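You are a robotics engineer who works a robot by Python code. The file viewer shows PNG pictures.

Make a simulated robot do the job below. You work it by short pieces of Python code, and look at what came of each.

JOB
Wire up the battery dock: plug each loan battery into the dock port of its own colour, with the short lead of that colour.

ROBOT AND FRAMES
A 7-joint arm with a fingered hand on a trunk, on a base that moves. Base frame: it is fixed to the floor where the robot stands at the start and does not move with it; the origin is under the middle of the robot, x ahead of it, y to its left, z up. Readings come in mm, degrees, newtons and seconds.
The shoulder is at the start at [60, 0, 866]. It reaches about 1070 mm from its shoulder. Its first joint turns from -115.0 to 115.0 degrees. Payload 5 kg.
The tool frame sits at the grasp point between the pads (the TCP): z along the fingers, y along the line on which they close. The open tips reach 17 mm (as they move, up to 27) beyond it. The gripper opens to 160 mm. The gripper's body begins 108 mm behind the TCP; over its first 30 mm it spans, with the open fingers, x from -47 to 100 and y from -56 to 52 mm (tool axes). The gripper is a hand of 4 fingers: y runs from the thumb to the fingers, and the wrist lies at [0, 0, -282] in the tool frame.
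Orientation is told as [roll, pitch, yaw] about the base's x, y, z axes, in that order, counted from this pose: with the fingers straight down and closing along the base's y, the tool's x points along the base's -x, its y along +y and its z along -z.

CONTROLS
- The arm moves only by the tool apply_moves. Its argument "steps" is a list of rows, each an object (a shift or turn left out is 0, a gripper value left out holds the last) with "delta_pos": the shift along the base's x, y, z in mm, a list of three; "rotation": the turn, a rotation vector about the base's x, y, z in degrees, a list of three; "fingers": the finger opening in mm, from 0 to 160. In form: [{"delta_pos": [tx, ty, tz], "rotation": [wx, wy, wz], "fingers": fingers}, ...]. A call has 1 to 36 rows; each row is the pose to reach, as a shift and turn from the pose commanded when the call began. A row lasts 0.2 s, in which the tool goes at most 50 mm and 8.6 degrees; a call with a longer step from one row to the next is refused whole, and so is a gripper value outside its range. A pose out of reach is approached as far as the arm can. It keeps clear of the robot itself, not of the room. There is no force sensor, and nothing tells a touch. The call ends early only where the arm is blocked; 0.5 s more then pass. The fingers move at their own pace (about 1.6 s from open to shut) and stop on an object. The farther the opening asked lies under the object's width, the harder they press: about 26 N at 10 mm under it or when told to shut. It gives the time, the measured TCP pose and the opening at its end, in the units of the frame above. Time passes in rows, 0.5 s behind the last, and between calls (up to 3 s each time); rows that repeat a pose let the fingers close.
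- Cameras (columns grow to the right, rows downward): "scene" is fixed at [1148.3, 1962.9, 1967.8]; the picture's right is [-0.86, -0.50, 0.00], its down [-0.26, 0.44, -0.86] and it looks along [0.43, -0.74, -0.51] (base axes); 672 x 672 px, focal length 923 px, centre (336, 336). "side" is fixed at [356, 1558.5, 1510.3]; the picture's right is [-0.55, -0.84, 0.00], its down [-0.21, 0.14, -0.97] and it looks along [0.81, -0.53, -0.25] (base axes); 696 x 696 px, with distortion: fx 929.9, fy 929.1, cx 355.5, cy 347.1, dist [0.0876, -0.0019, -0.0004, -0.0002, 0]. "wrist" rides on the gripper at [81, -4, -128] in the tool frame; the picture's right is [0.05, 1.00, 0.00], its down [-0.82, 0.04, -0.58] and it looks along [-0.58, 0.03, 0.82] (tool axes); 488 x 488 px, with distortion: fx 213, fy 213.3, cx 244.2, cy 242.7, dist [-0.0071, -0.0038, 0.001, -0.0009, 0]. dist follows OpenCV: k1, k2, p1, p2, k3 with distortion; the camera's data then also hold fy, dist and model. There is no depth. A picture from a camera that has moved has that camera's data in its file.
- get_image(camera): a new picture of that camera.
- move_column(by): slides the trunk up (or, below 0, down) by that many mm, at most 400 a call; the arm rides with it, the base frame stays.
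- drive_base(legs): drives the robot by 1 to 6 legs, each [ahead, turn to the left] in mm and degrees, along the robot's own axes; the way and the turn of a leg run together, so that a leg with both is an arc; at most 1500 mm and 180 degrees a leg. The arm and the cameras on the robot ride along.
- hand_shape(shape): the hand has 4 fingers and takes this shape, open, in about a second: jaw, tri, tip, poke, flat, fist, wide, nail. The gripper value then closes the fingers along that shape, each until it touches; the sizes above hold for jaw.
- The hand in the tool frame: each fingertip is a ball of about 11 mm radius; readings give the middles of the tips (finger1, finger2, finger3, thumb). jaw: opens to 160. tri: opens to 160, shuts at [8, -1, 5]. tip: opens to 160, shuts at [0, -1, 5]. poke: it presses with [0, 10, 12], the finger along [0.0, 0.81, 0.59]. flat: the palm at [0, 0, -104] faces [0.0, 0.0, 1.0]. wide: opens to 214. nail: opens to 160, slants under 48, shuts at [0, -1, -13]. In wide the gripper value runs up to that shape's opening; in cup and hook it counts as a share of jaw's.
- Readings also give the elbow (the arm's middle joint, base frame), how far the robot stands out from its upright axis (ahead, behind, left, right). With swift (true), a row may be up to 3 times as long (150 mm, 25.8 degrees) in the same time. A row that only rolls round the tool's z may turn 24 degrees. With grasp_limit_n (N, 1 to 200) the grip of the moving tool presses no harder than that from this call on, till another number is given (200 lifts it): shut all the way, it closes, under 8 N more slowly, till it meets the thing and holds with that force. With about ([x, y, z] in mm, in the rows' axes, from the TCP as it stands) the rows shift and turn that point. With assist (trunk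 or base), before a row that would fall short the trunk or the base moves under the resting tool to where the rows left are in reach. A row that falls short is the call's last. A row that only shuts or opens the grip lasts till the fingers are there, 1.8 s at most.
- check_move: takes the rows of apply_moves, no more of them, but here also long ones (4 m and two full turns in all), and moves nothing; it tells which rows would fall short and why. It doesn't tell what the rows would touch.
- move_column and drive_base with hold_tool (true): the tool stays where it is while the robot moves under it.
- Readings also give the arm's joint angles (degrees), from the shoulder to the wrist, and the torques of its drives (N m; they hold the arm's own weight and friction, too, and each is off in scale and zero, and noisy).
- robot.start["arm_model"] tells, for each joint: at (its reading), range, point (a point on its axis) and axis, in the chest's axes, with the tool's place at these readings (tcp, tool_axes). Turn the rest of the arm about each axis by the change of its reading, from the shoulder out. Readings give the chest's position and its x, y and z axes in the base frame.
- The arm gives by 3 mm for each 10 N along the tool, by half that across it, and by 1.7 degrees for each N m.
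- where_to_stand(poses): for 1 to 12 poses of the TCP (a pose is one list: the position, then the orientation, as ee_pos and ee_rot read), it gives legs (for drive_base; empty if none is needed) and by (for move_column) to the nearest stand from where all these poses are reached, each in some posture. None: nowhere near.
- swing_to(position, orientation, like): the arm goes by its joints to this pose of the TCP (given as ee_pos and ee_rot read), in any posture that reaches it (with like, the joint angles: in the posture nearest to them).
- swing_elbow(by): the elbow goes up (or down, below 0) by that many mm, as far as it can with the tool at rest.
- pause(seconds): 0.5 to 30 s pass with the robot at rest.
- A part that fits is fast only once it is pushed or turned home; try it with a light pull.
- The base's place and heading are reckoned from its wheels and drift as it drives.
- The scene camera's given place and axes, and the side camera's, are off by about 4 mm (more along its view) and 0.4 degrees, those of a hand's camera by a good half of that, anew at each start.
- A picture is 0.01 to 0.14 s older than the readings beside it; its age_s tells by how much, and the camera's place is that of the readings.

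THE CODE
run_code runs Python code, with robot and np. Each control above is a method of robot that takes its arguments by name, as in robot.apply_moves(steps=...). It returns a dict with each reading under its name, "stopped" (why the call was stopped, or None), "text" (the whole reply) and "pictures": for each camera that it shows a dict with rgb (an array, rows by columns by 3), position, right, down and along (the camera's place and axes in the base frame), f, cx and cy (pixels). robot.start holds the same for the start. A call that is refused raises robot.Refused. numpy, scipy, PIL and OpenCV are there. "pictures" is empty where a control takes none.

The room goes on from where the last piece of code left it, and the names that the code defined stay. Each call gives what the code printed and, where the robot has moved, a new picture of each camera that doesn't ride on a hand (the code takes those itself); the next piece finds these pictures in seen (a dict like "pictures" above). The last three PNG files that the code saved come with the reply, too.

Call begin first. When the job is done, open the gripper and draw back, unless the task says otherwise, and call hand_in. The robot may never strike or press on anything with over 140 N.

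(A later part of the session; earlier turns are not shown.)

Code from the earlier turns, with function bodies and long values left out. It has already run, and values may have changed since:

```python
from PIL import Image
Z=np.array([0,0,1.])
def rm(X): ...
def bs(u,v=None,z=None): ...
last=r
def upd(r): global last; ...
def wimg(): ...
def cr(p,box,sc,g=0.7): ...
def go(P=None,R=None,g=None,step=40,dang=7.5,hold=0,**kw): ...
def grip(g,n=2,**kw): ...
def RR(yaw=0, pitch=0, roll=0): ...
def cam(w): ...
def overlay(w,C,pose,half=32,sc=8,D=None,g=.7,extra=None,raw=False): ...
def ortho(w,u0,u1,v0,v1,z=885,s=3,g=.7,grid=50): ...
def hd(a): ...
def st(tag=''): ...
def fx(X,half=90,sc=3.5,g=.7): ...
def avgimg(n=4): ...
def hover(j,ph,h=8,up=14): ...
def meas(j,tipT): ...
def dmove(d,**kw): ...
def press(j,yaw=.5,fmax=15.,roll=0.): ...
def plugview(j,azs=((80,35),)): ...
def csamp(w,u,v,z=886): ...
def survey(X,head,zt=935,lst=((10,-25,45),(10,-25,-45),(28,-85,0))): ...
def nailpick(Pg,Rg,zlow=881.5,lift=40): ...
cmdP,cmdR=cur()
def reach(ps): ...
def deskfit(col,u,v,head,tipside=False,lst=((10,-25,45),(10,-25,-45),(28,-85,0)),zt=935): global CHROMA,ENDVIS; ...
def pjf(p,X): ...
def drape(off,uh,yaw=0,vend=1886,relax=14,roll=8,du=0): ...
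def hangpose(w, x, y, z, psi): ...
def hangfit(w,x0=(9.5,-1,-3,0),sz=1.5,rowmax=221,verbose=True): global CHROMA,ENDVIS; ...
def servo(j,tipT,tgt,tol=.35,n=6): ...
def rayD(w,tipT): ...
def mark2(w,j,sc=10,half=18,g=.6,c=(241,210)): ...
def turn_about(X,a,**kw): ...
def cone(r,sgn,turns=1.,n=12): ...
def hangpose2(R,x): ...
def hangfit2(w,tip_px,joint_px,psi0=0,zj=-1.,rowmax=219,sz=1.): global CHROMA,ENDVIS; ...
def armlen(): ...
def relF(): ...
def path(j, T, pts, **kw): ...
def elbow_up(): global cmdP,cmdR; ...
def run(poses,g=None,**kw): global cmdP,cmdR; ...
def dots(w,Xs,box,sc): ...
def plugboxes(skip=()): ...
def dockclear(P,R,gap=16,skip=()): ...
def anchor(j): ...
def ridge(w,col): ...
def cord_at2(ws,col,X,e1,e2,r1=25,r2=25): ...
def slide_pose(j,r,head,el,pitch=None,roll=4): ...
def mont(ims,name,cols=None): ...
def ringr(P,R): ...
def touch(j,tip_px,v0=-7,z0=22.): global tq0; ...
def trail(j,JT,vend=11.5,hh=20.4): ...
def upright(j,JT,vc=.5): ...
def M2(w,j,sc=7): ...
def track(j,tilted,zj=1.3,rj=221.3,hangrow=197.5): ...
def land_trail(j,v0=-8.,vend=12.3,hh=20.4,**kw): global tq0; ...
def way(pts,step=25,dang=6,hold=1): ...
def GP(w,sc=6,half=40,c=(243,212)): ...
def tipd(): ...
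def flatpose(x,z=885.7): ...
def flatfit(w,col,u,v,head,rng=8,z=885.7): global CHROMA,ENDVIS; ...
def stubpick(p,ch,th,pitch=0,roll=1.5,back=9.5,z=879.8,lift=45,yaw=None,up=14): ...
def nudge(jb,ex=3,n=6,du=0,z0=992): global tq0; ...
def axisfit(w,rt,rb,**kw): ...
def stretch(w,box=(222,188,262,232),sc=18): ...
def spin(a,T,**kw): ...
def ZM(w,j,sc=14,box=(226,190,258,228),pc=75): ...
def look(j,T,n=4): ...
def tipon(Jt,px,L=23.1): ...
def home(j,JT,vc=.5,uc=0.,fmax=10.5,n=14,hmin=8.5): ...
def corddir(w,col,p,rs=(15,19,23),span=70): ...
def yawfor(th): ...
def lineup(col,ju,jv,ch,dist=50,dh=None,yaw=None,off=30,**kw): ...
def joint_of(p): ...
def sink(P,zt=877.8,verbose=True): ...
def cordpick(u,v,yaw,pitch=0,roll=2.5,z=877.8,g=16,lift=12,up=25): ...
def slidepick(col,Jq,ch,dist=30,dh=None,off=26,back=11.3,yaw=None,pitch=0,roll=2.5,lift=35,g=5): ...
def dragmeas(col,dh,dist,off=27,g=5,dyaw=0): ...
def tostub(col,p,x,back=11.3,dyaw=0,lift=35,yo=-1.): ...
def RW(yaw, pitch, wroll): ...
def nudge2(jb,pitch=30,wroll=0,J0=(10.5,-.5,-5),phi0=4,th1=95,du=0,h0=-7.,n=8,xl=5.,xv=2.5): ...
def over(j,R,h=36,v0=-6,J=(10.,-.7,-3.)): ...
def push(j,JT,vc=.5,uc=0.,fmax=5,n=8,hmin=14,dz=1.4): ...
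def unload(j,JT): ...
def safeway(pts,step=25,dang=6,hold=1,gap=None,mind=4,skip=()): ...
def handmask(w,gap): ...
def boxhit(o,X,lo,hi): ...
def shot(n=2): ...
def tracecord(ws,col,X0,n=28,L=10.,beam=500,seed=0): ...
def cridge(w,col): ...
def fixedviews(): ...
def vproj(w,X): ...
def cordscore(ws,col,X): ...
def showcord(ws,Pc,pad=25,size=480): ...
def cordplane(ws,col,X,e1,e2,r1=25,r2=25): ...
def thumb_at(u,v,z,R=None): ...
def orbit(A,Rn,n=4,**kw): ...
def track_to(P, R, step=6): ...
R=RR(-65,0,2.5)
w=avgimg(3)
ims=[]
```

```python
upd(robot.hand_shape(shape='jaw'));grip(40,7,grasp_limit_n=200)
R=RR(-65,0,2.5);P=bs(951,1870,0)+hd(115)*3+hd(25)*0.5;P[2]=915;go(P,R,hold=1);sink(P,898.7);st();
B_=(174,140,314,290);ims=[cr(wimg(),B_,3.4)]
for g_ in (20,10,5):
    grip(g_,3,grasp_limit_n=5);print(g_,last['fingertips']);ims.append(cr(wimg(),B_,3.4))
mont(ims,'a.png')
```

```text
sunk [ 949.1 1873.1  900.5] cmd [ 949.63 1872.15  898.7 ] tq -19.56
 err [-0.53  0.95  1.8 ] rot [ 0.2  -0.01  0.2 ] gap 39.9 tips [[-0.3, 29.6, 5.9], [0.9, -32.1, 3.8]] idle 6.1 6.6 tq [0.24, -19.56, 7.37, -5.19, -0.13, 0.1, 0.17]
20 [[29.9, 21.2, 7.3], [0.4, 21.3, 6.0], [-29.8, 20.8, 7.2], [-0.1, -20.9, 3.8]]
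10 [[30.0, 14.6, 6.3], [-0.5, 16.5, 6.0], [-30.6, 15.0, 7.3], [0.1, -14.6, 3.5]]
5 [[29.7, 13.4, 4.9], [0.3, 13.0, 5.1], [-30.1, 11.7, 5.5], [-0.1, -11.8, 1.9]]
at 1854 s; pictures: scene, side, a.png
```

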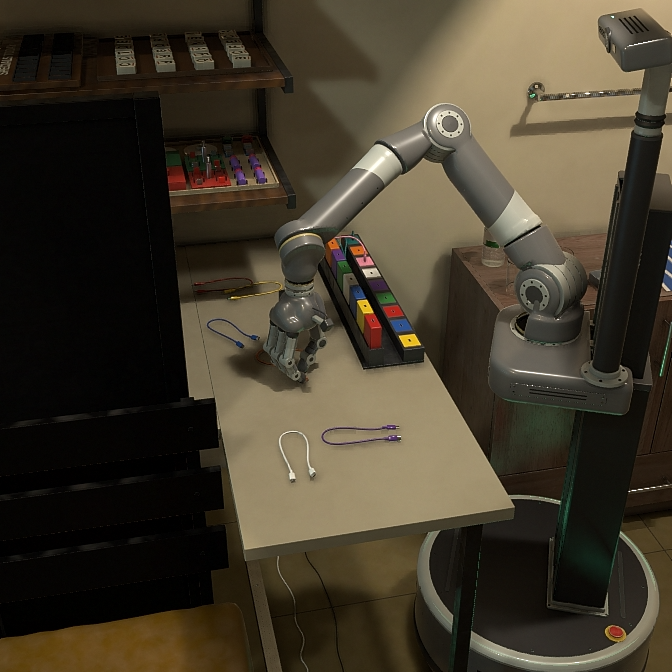

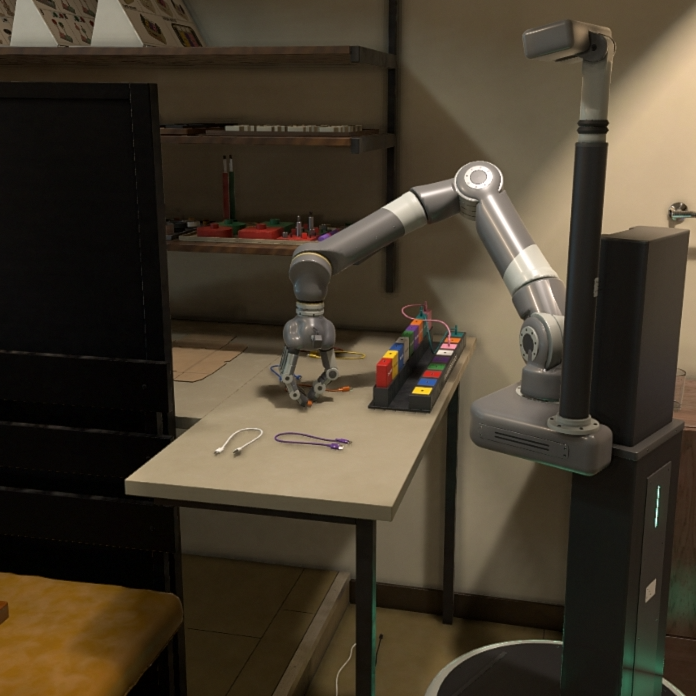

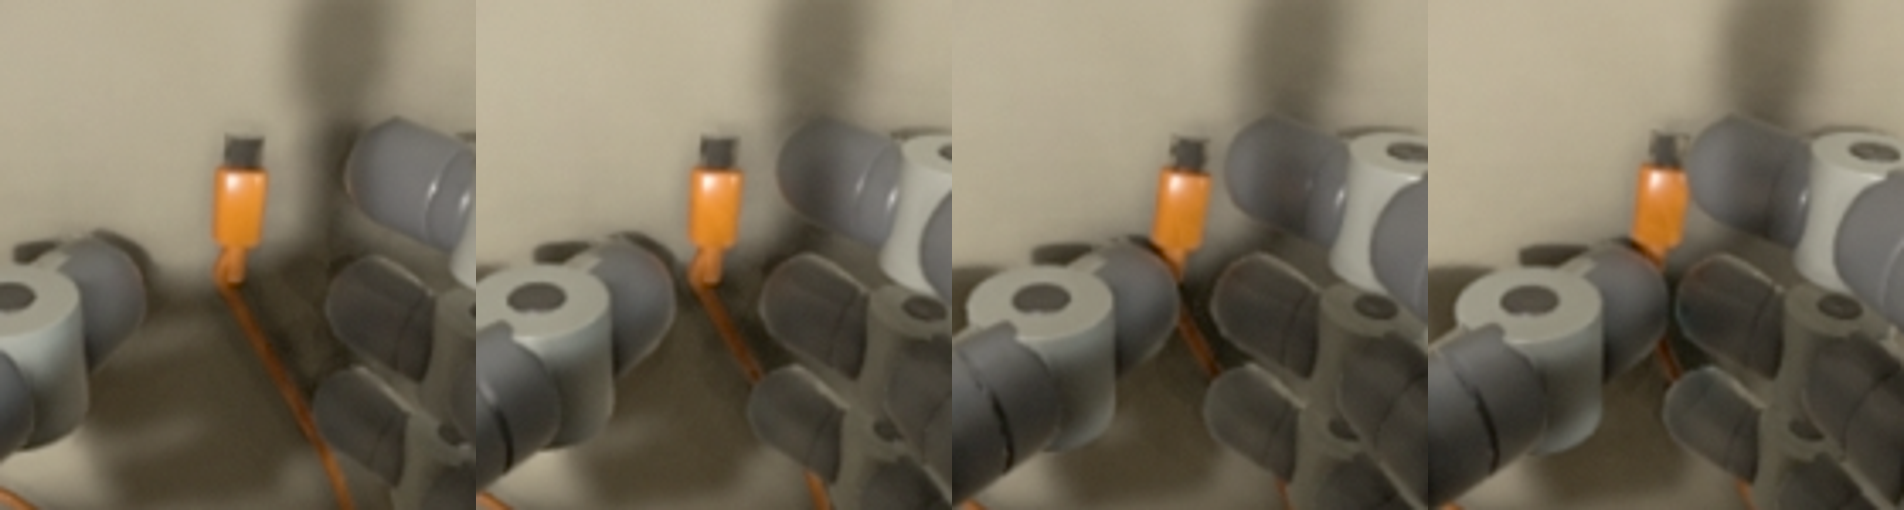

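```python
ims=[]
grip(0,4,grasp_limit_n=5);st();print(last['fingertips']);ims.append(cr(wimg(),B_,3.4))
grip(0,4,grasp_limit_n=8);st();print(last['fingertips']);ims.append(cr(wimg(),B_,3.4))
grip(30,5,grasp_limit_n=200);ims.append(cr(wimg(),B_,3.4));mont(ims,'a.png')
w=avgimg(3);Image.fromarray(ortho(w,903,993,1829,1919,z=884.5,s=8,grid=10)).save('o.png')
```

```text
err [ 0.21  0.13 -0.3 ] rot [-0.    0.2   0.01] gap 4.8 tips [[0.8, 12.5, 4.5], [-0.9, -11.1, 2.4]] idle 4.3 4.8 tq [0.55, -20.29, 8.18, -5.56, -0.2, -0.06, 0.13]
[[29.4, 12.0, 4.3], [0.8, 12.5, 4.5], [-30.3, 11.0, 4.8], [-0.9, -11.1, 2.4]]
 err [ 0.21  0.13 -0.3 ] rot [-0.    0.2   0.01] gap 0.2 tips [[1.2, 11.0, 6.1], [0.8, -7.9, 2.7]] idle 4.9 4.8 tq [0.61, -20.14, 8.24, -5.67, -0.24, -0.03, 0.11]
[[29.4, 8.1, 4.9], [1.2, 11.0, 6.1], [-29.9, 7.2, 4.8], [0.8, -7.9, 2.7]]
at 1859 s; pictures: scene, side, a.png, o.png
```

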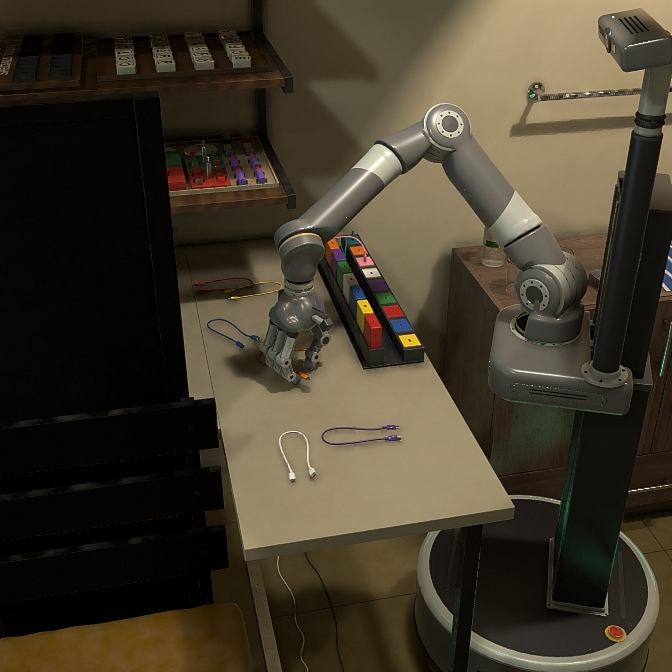

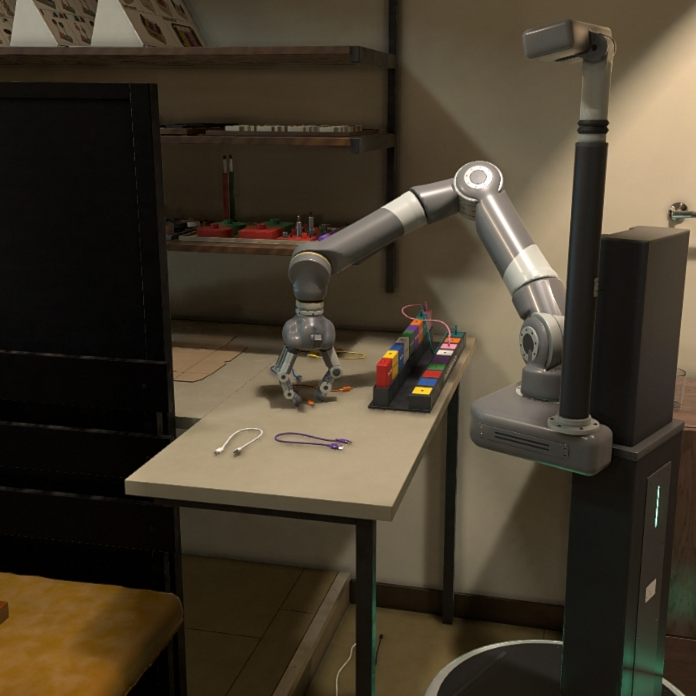

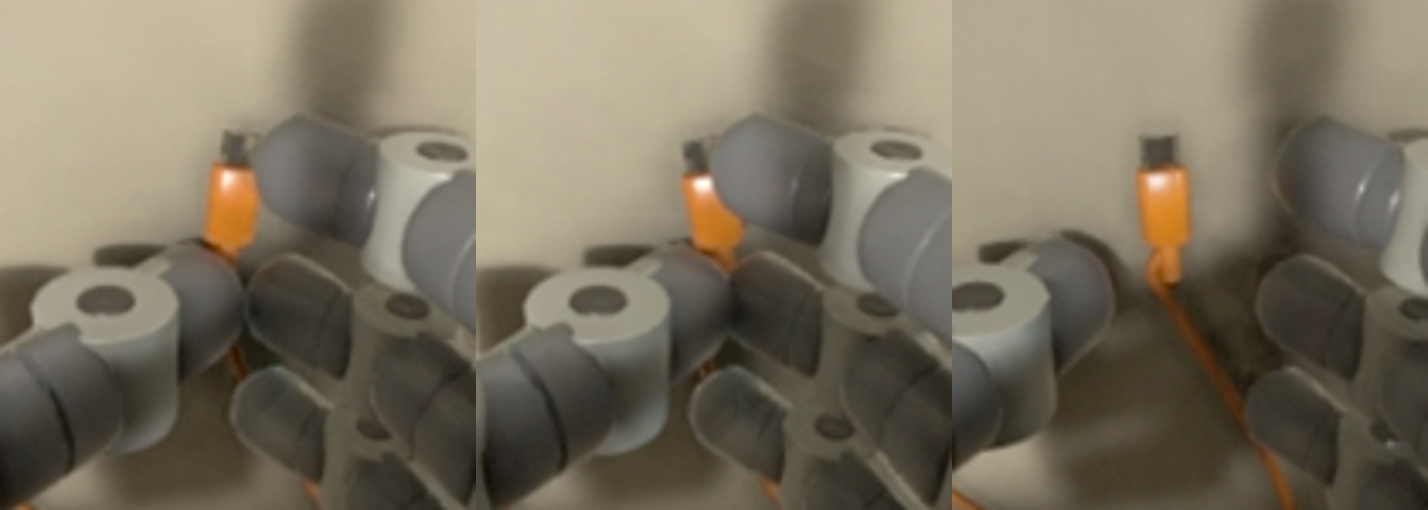

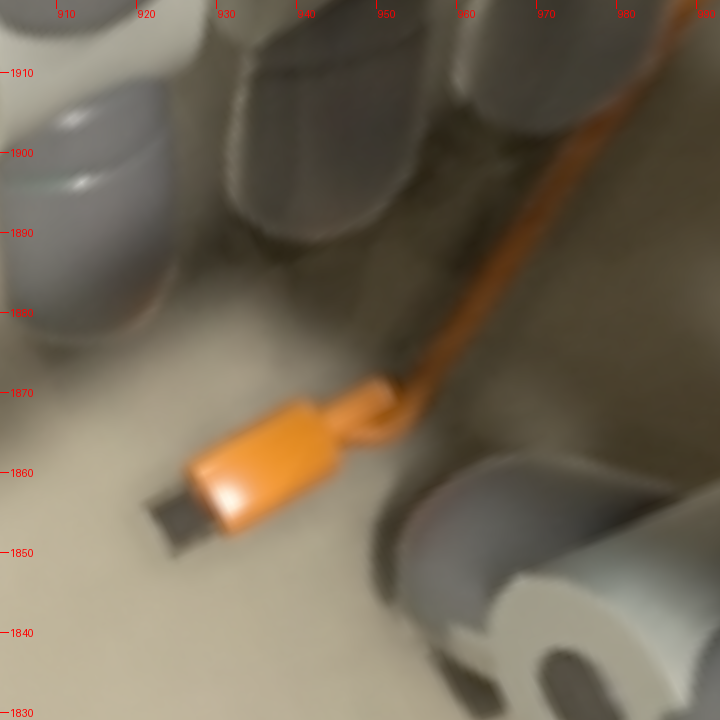

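```python
go(cmdP+Z*30,hold=0);go(bs(1010,1935,1000),RR(0,0,0),g=60,hold=2);w=wimg();Image.fromarray(ortho(w,890,1190,1760,1980,z=884.3,s=4)).save('o.png')
```

```text
at 1862 s; pictures: scene, side, o.png
```

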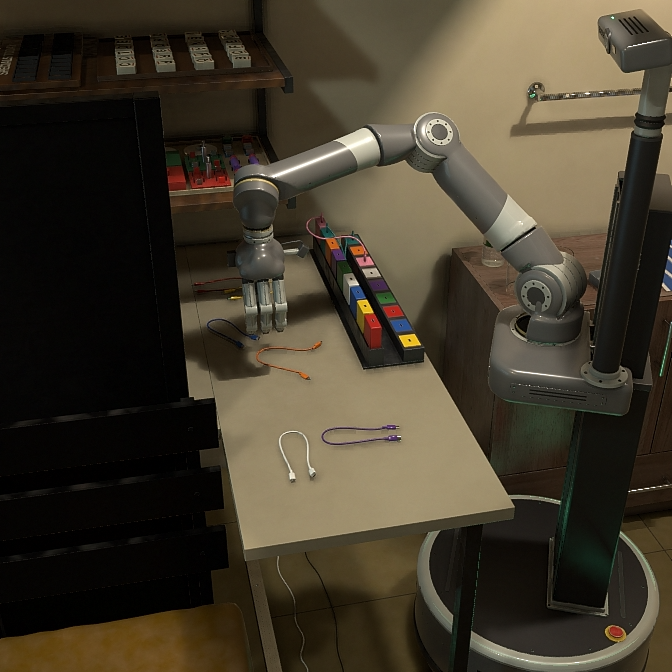

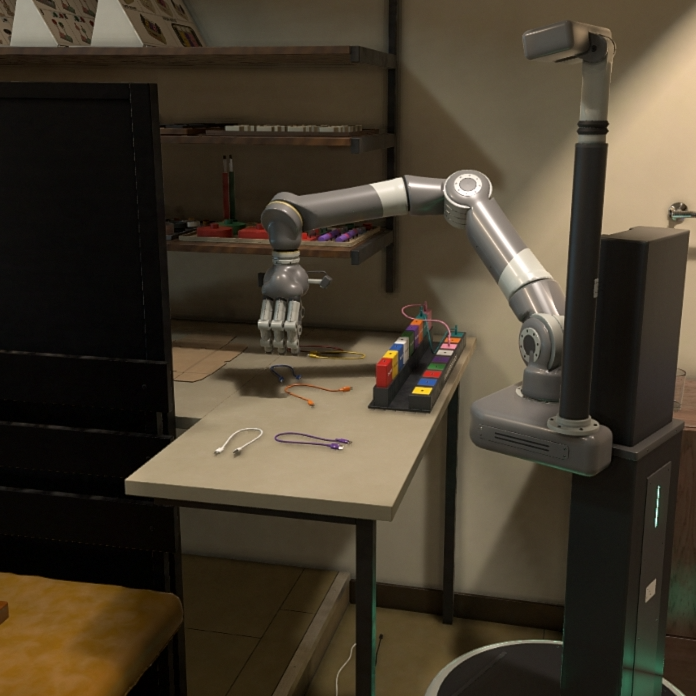

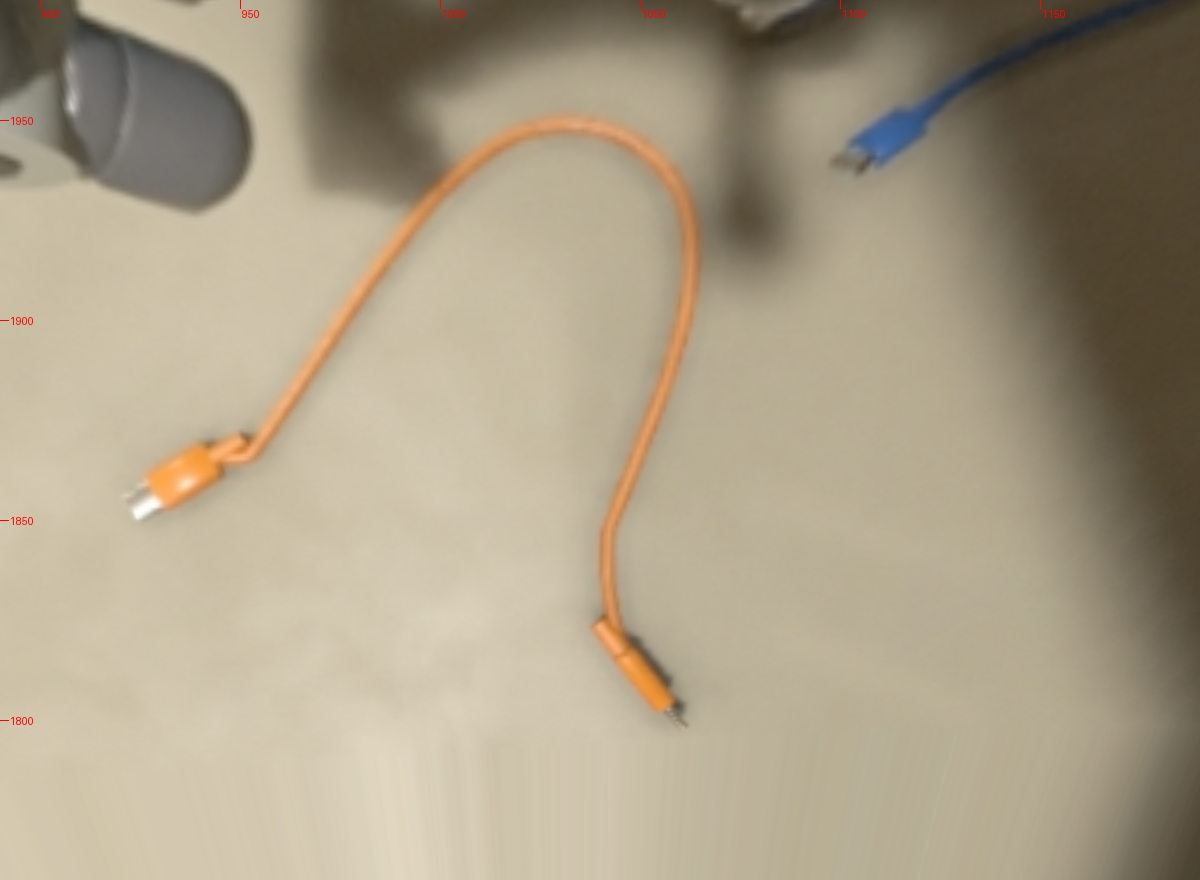

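```python
print(last['joint angles'])
def flatten(u,v,inside,g0=120,off=20,z=899.3,fmax=10,yaw=None):
    yaw=((inside-180)+270)%360-270 if yaw is None else yaw
    if yaw>66: yaw-=360
    ro=lambda g:min(4,np.degrees(np.arctan(2/(g+22))))
    P=bs(u,v,0)+hd(inside)*off;P[2]=930;go(P,RR(yaw,0,ro(g0)),g=g0,hold=3);print(last['joint angles'])
    sink(P,z);B=(64,60,424,330);ims=[cr(wimg(),B,1.35)]
    for g_ in (100,80,60,45,30,18,8):
        if g_>=g0: continue
        go(cmdP,RR(yaw,0,ro(g_)),g=g_,hold=2,grasp_limit_n=fmax)
        if g_ in (80,45,18): ims.append(cr(wimg(),B,1.35))
    grip(0,4,grasp_limit_n=fmax);print(last['fingertips']);ims.append(cr(wimg(),B,1.35))
    return ims
ims=flatten(1046,1947,240,yaw=58);mont(ims,'a.png',3)
```

```text
[26.5, 47.1, 68.9, 81.9, -73.3, 96.9, -101.6]
[30.2, 54.1, 70.2, 86.4, -78.6, 91.6, -155.5]
sunk [1038.44 1930.01  899.5 ] cmd [1036.78 1929.69  899.3 ] tq -24.43
[[30.5, 7.9, 5.0], [0.5, 11.5, 6.3], [-30.2, 7.8, 4.4], [0.3, -7.0, 1.9]]
at 1876 s; pictures: scene, side, a.png
```

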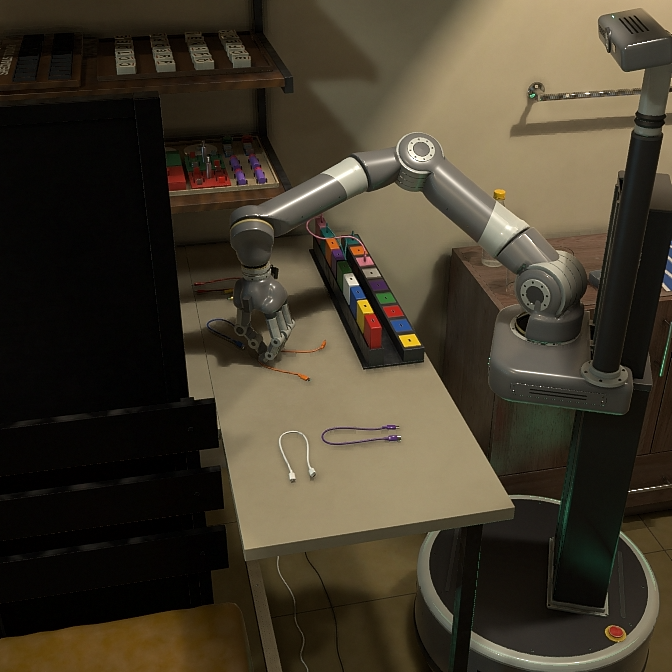

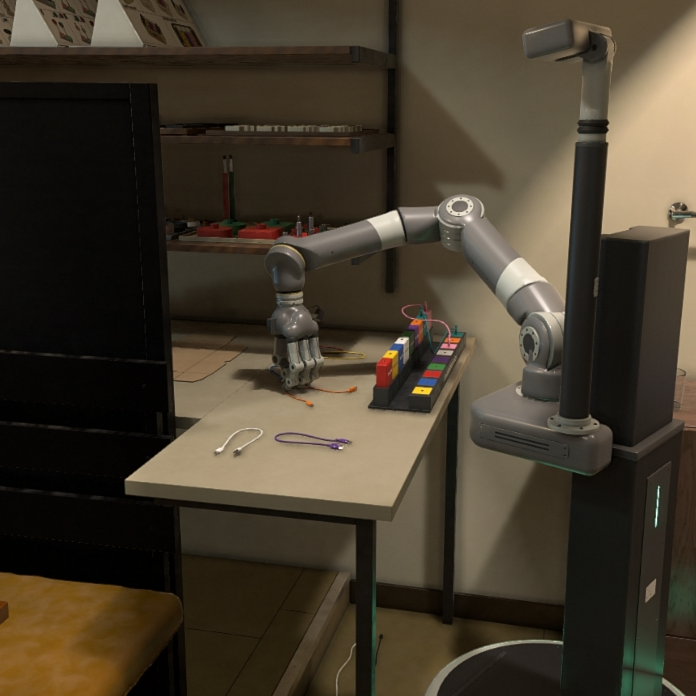

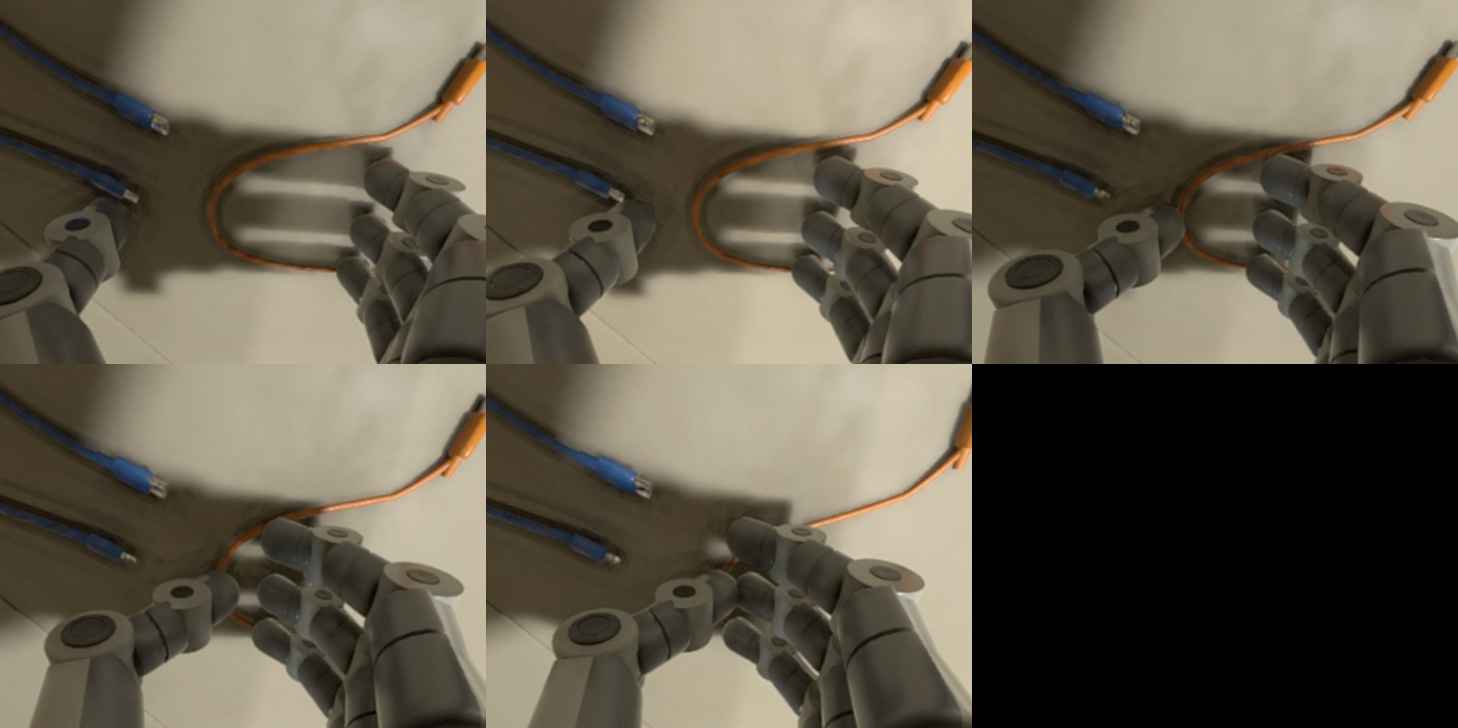

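```python
grip(30,5,grasp_limit_n=200);go(cmdP+Z*40,step=10);upd(robot.hand_shape(shape='nail'));grip(20,9,grasp_limit_n=200)
go(bs(975,1900,950),RR(-30,0,0),hold=2);w=avgimg(2);Image.fromarray(ortho(w,860,1130,1760,1980,z=884.3,s=4)).save('o.png')
p,x=flatfit(w,'orange',933,1860,210,rng=14);mont([overlay(w,cam(w),p,half=40,sc=6)],'a.png')
```

```text
coarse 0.82 [ 918.87 1859.48  885.7 ] 200.0
flat [ 917.85 1856.22  223.61] 41.7
at 1888 s; pictures: scene, side, o.png, a.png
```

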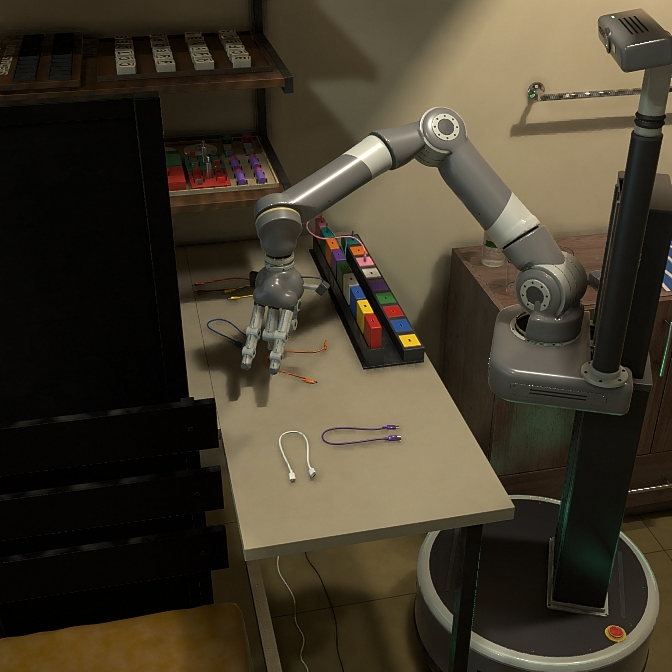

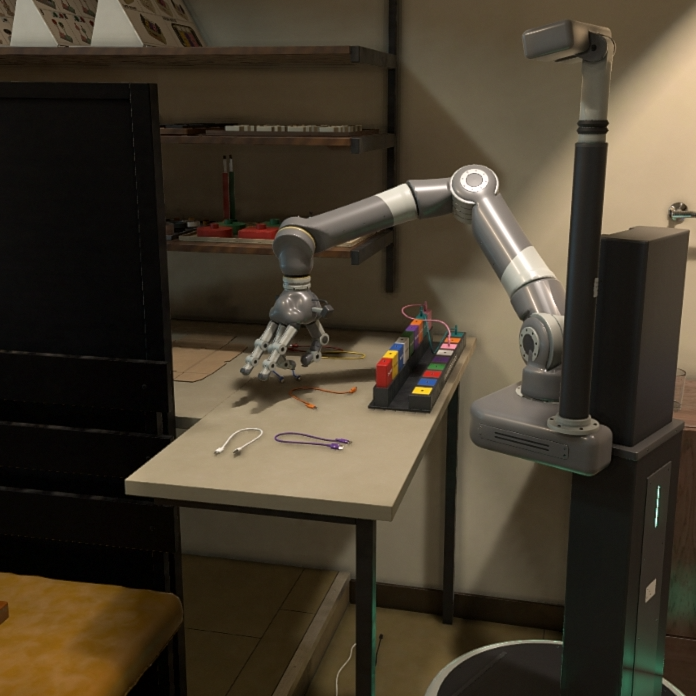

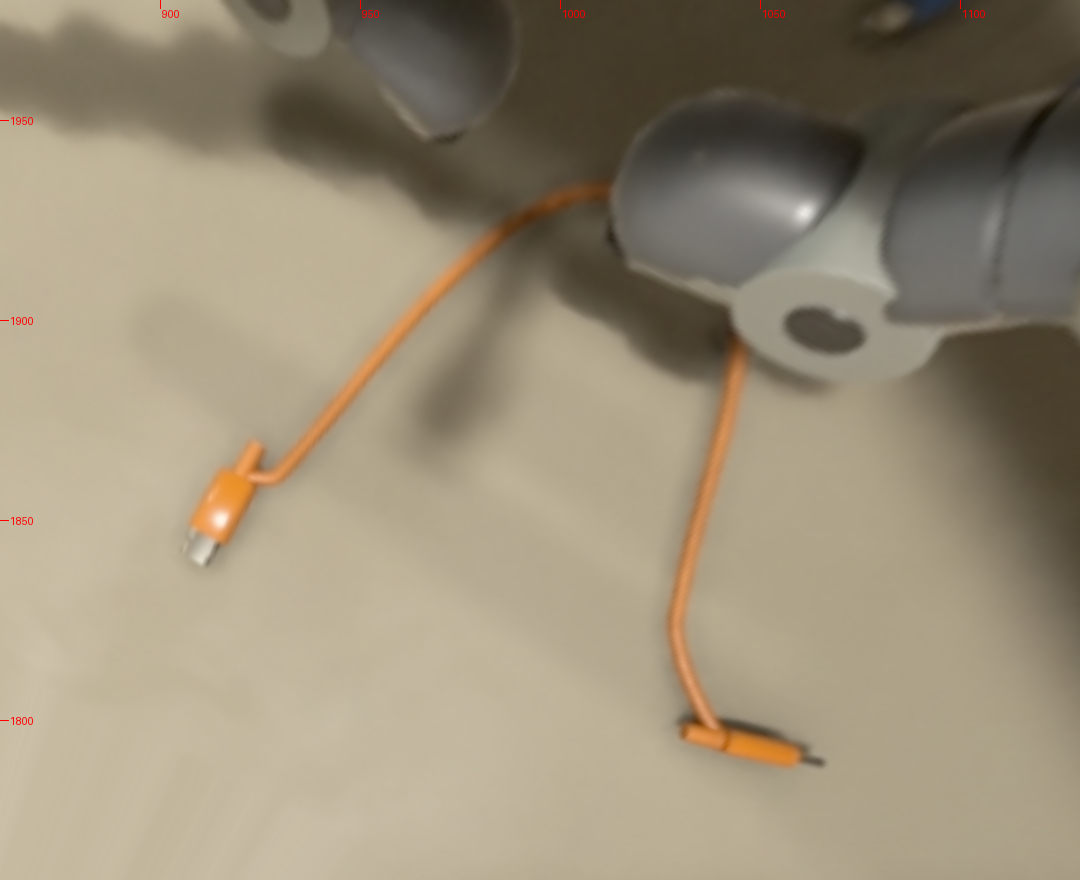

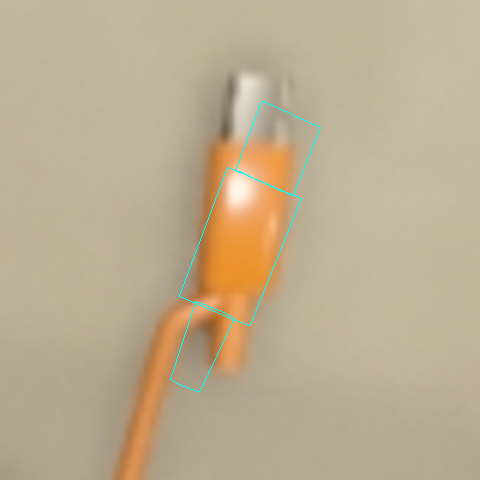

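```python
p,x=flatfit(w,'orange',916,1853,244,rng=4)
def bodypick(x,fwd=0.,z=877.8,g=22,pitch=0,roll=2.5,yaw=None,lift=15,up=22):
    yaw=yawfor(x[2]) if yaw is None else yaw
    q=rm(bs(x[0],x[1],0)+hd(x[2])*fwd-hd(yaw+180)*(-1.))
    return cordpick(q[0],q[1],yaw,pitch,roll,z,g,lift,up)
ims=bodypick(x)
go(cmdP+Z*90+hd(20)*30,step=10,hold=1);go(cmdP+Z*110+hd(20)*30,step=10,hold=5);print(tipd(),rm(cmdP))
mont(ims,'a.png');mont(fx(cmdP-Z*80,half=70,sc=5)+[cr(wimg(),(104,80,384,360),2.5)],'b.png')
```

```text
coarse 0.76 [ 915.27 1853.68  885.7 ] 229.0
flat [ 916.24 1853.73  239.74] 58.5
sunk [ 915.61 1854.54  878.4 ] cmd [ 915.09 1853.53  877.8 ] tq -19.27
shut 26.200000000000003 [ 912.83 1855.07  879.8 ] -18.49
26.200000000000003 [ 971.48 1874.06 1094.3 ]
at 1901 s; pictures: scene, side, a.png, b.png
```

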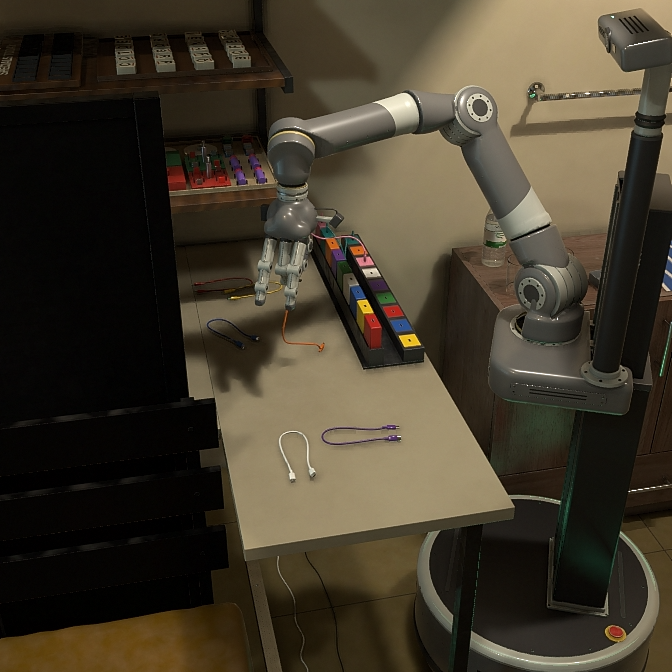

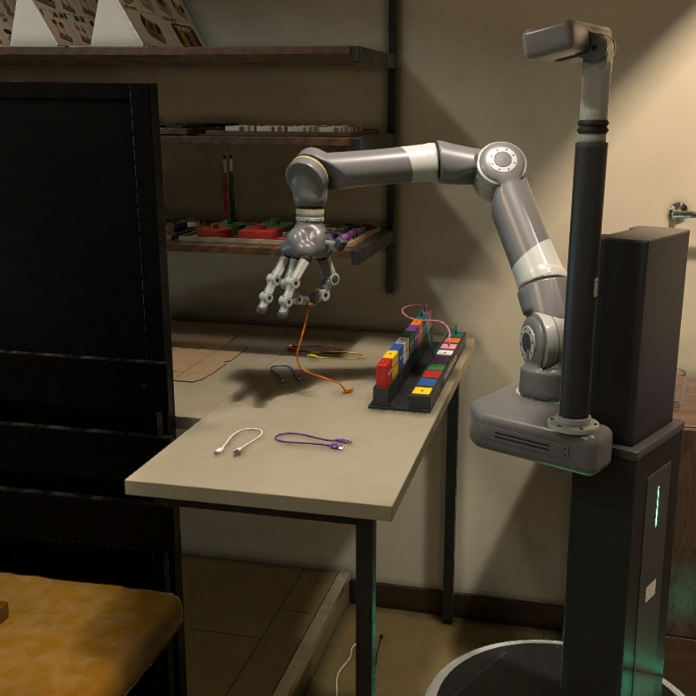

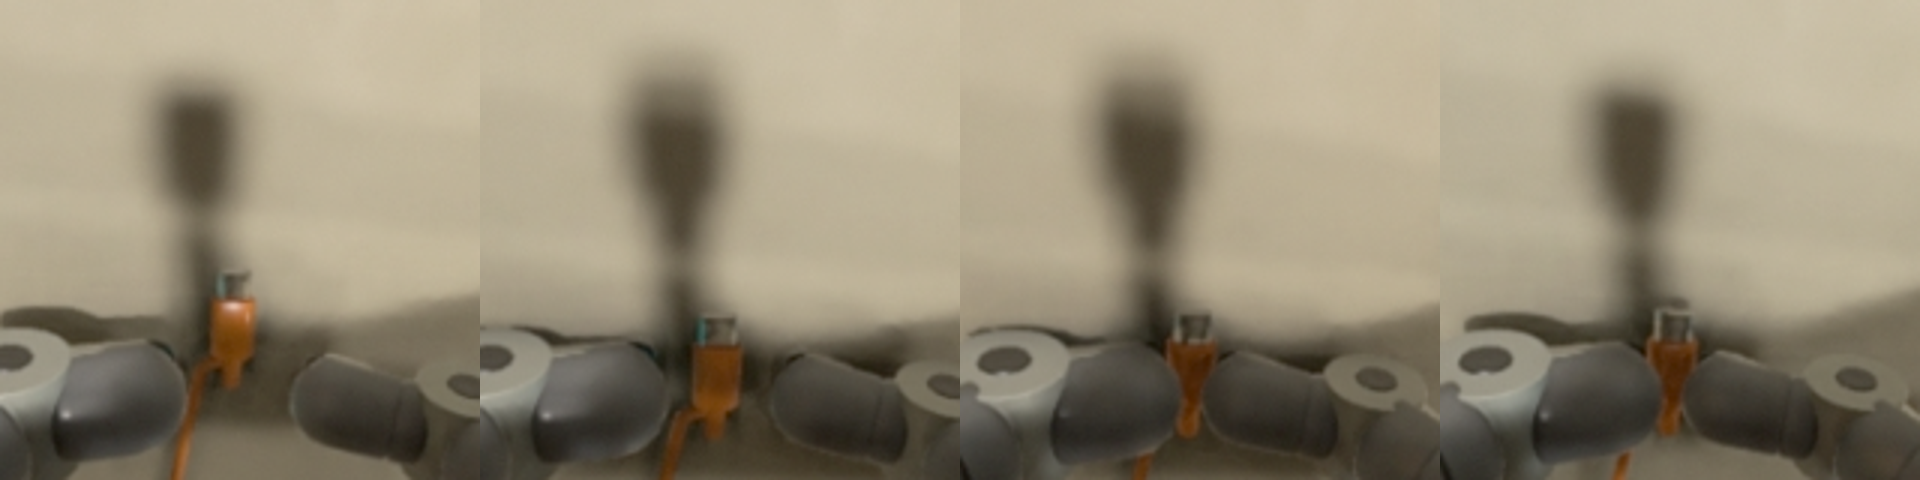

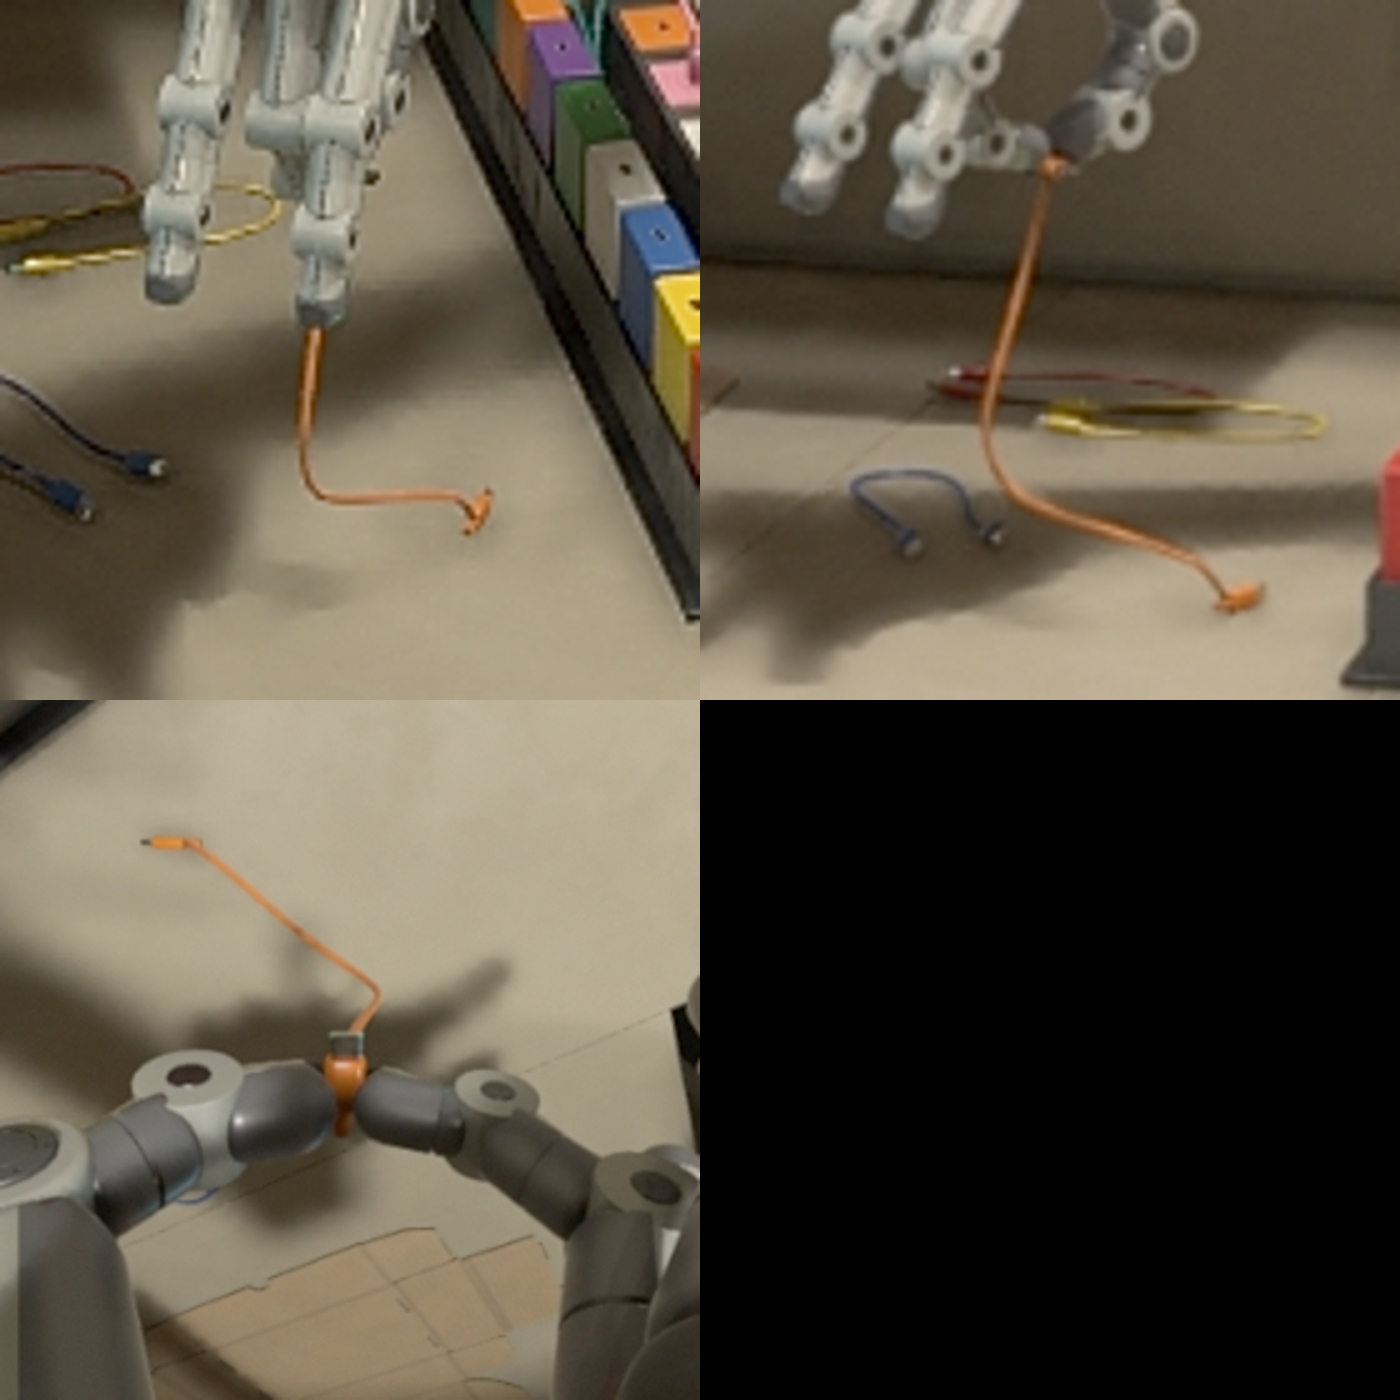

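```python
way([(bs(1000,1830,1185),RR(-10,0,2.5))],step=15,hold=6);ims=fx(cmdP-Z*120,half=70,sc=4.5)
way([(bs(840,1850,1185),RR(25,0,2.5))],step=15,hold=6);ims+=fx(cmdP-Z*120,half=70,sc=4.5);mont(ims,'b.png',2);print(tipd(),last['joint angles'])
```

```text
26.200000000000003 [24.2, 32.4, 84.9, 79.1, -70.1, 118.6, -124.1]
at 1909 s; pictures: scene, side, b.png
```

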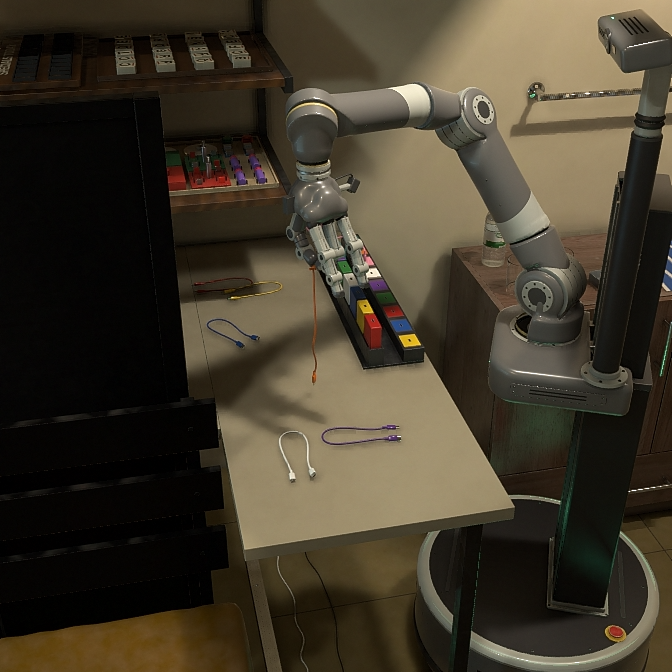

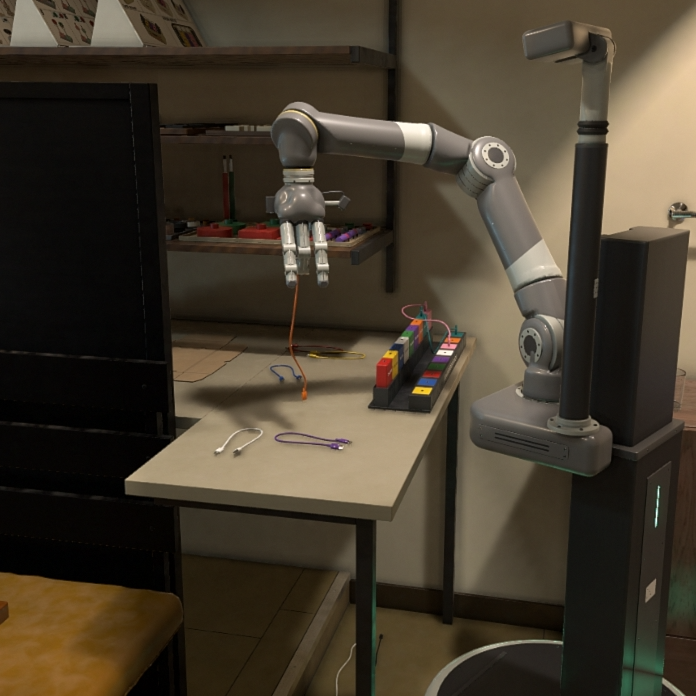

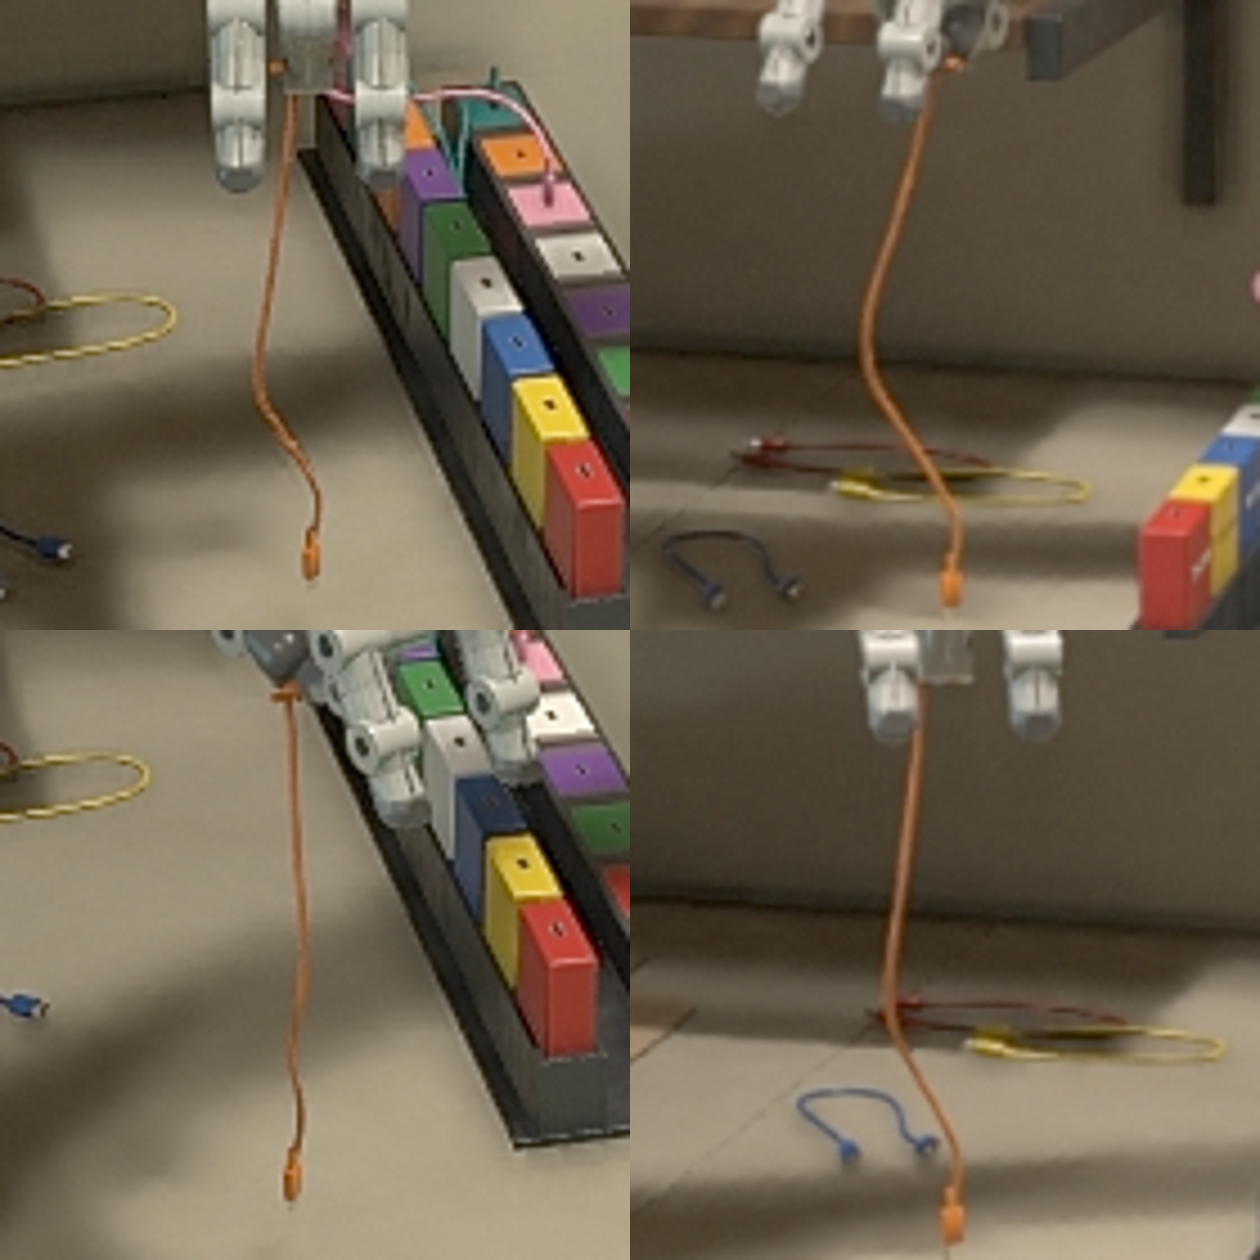

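```python
R=RR(25,0,2.5)
safeway([(bs(*q),R) for q in ((870,1850,1165),(950,1845,1125),(1020,1835,1055),(1070,1825,970),(1095,1822,900),(1110,1835,884))],step=12,hold=1)
go(cmdP-Z*4.5,step=3,hold=1);grip(20,4,grasp_limit_n=200);go(cmdP+Z*20+hd(115)*15,step=6,hold=2);w=avgimg(2)
Image.fromarray(ortho(w,1060,1160,1790,1890,z=884.5,s=8,grid=10)).save('o.png')
```

```text
min dock ('holder', 4.7, [30, 124, -14]) [1095. 1822.  900.] furn ('shelf1', 48.5, [0, 0, -290]) [1110. 1835.  884.]
at 1923 s; pictures: scene, side, o.png
```

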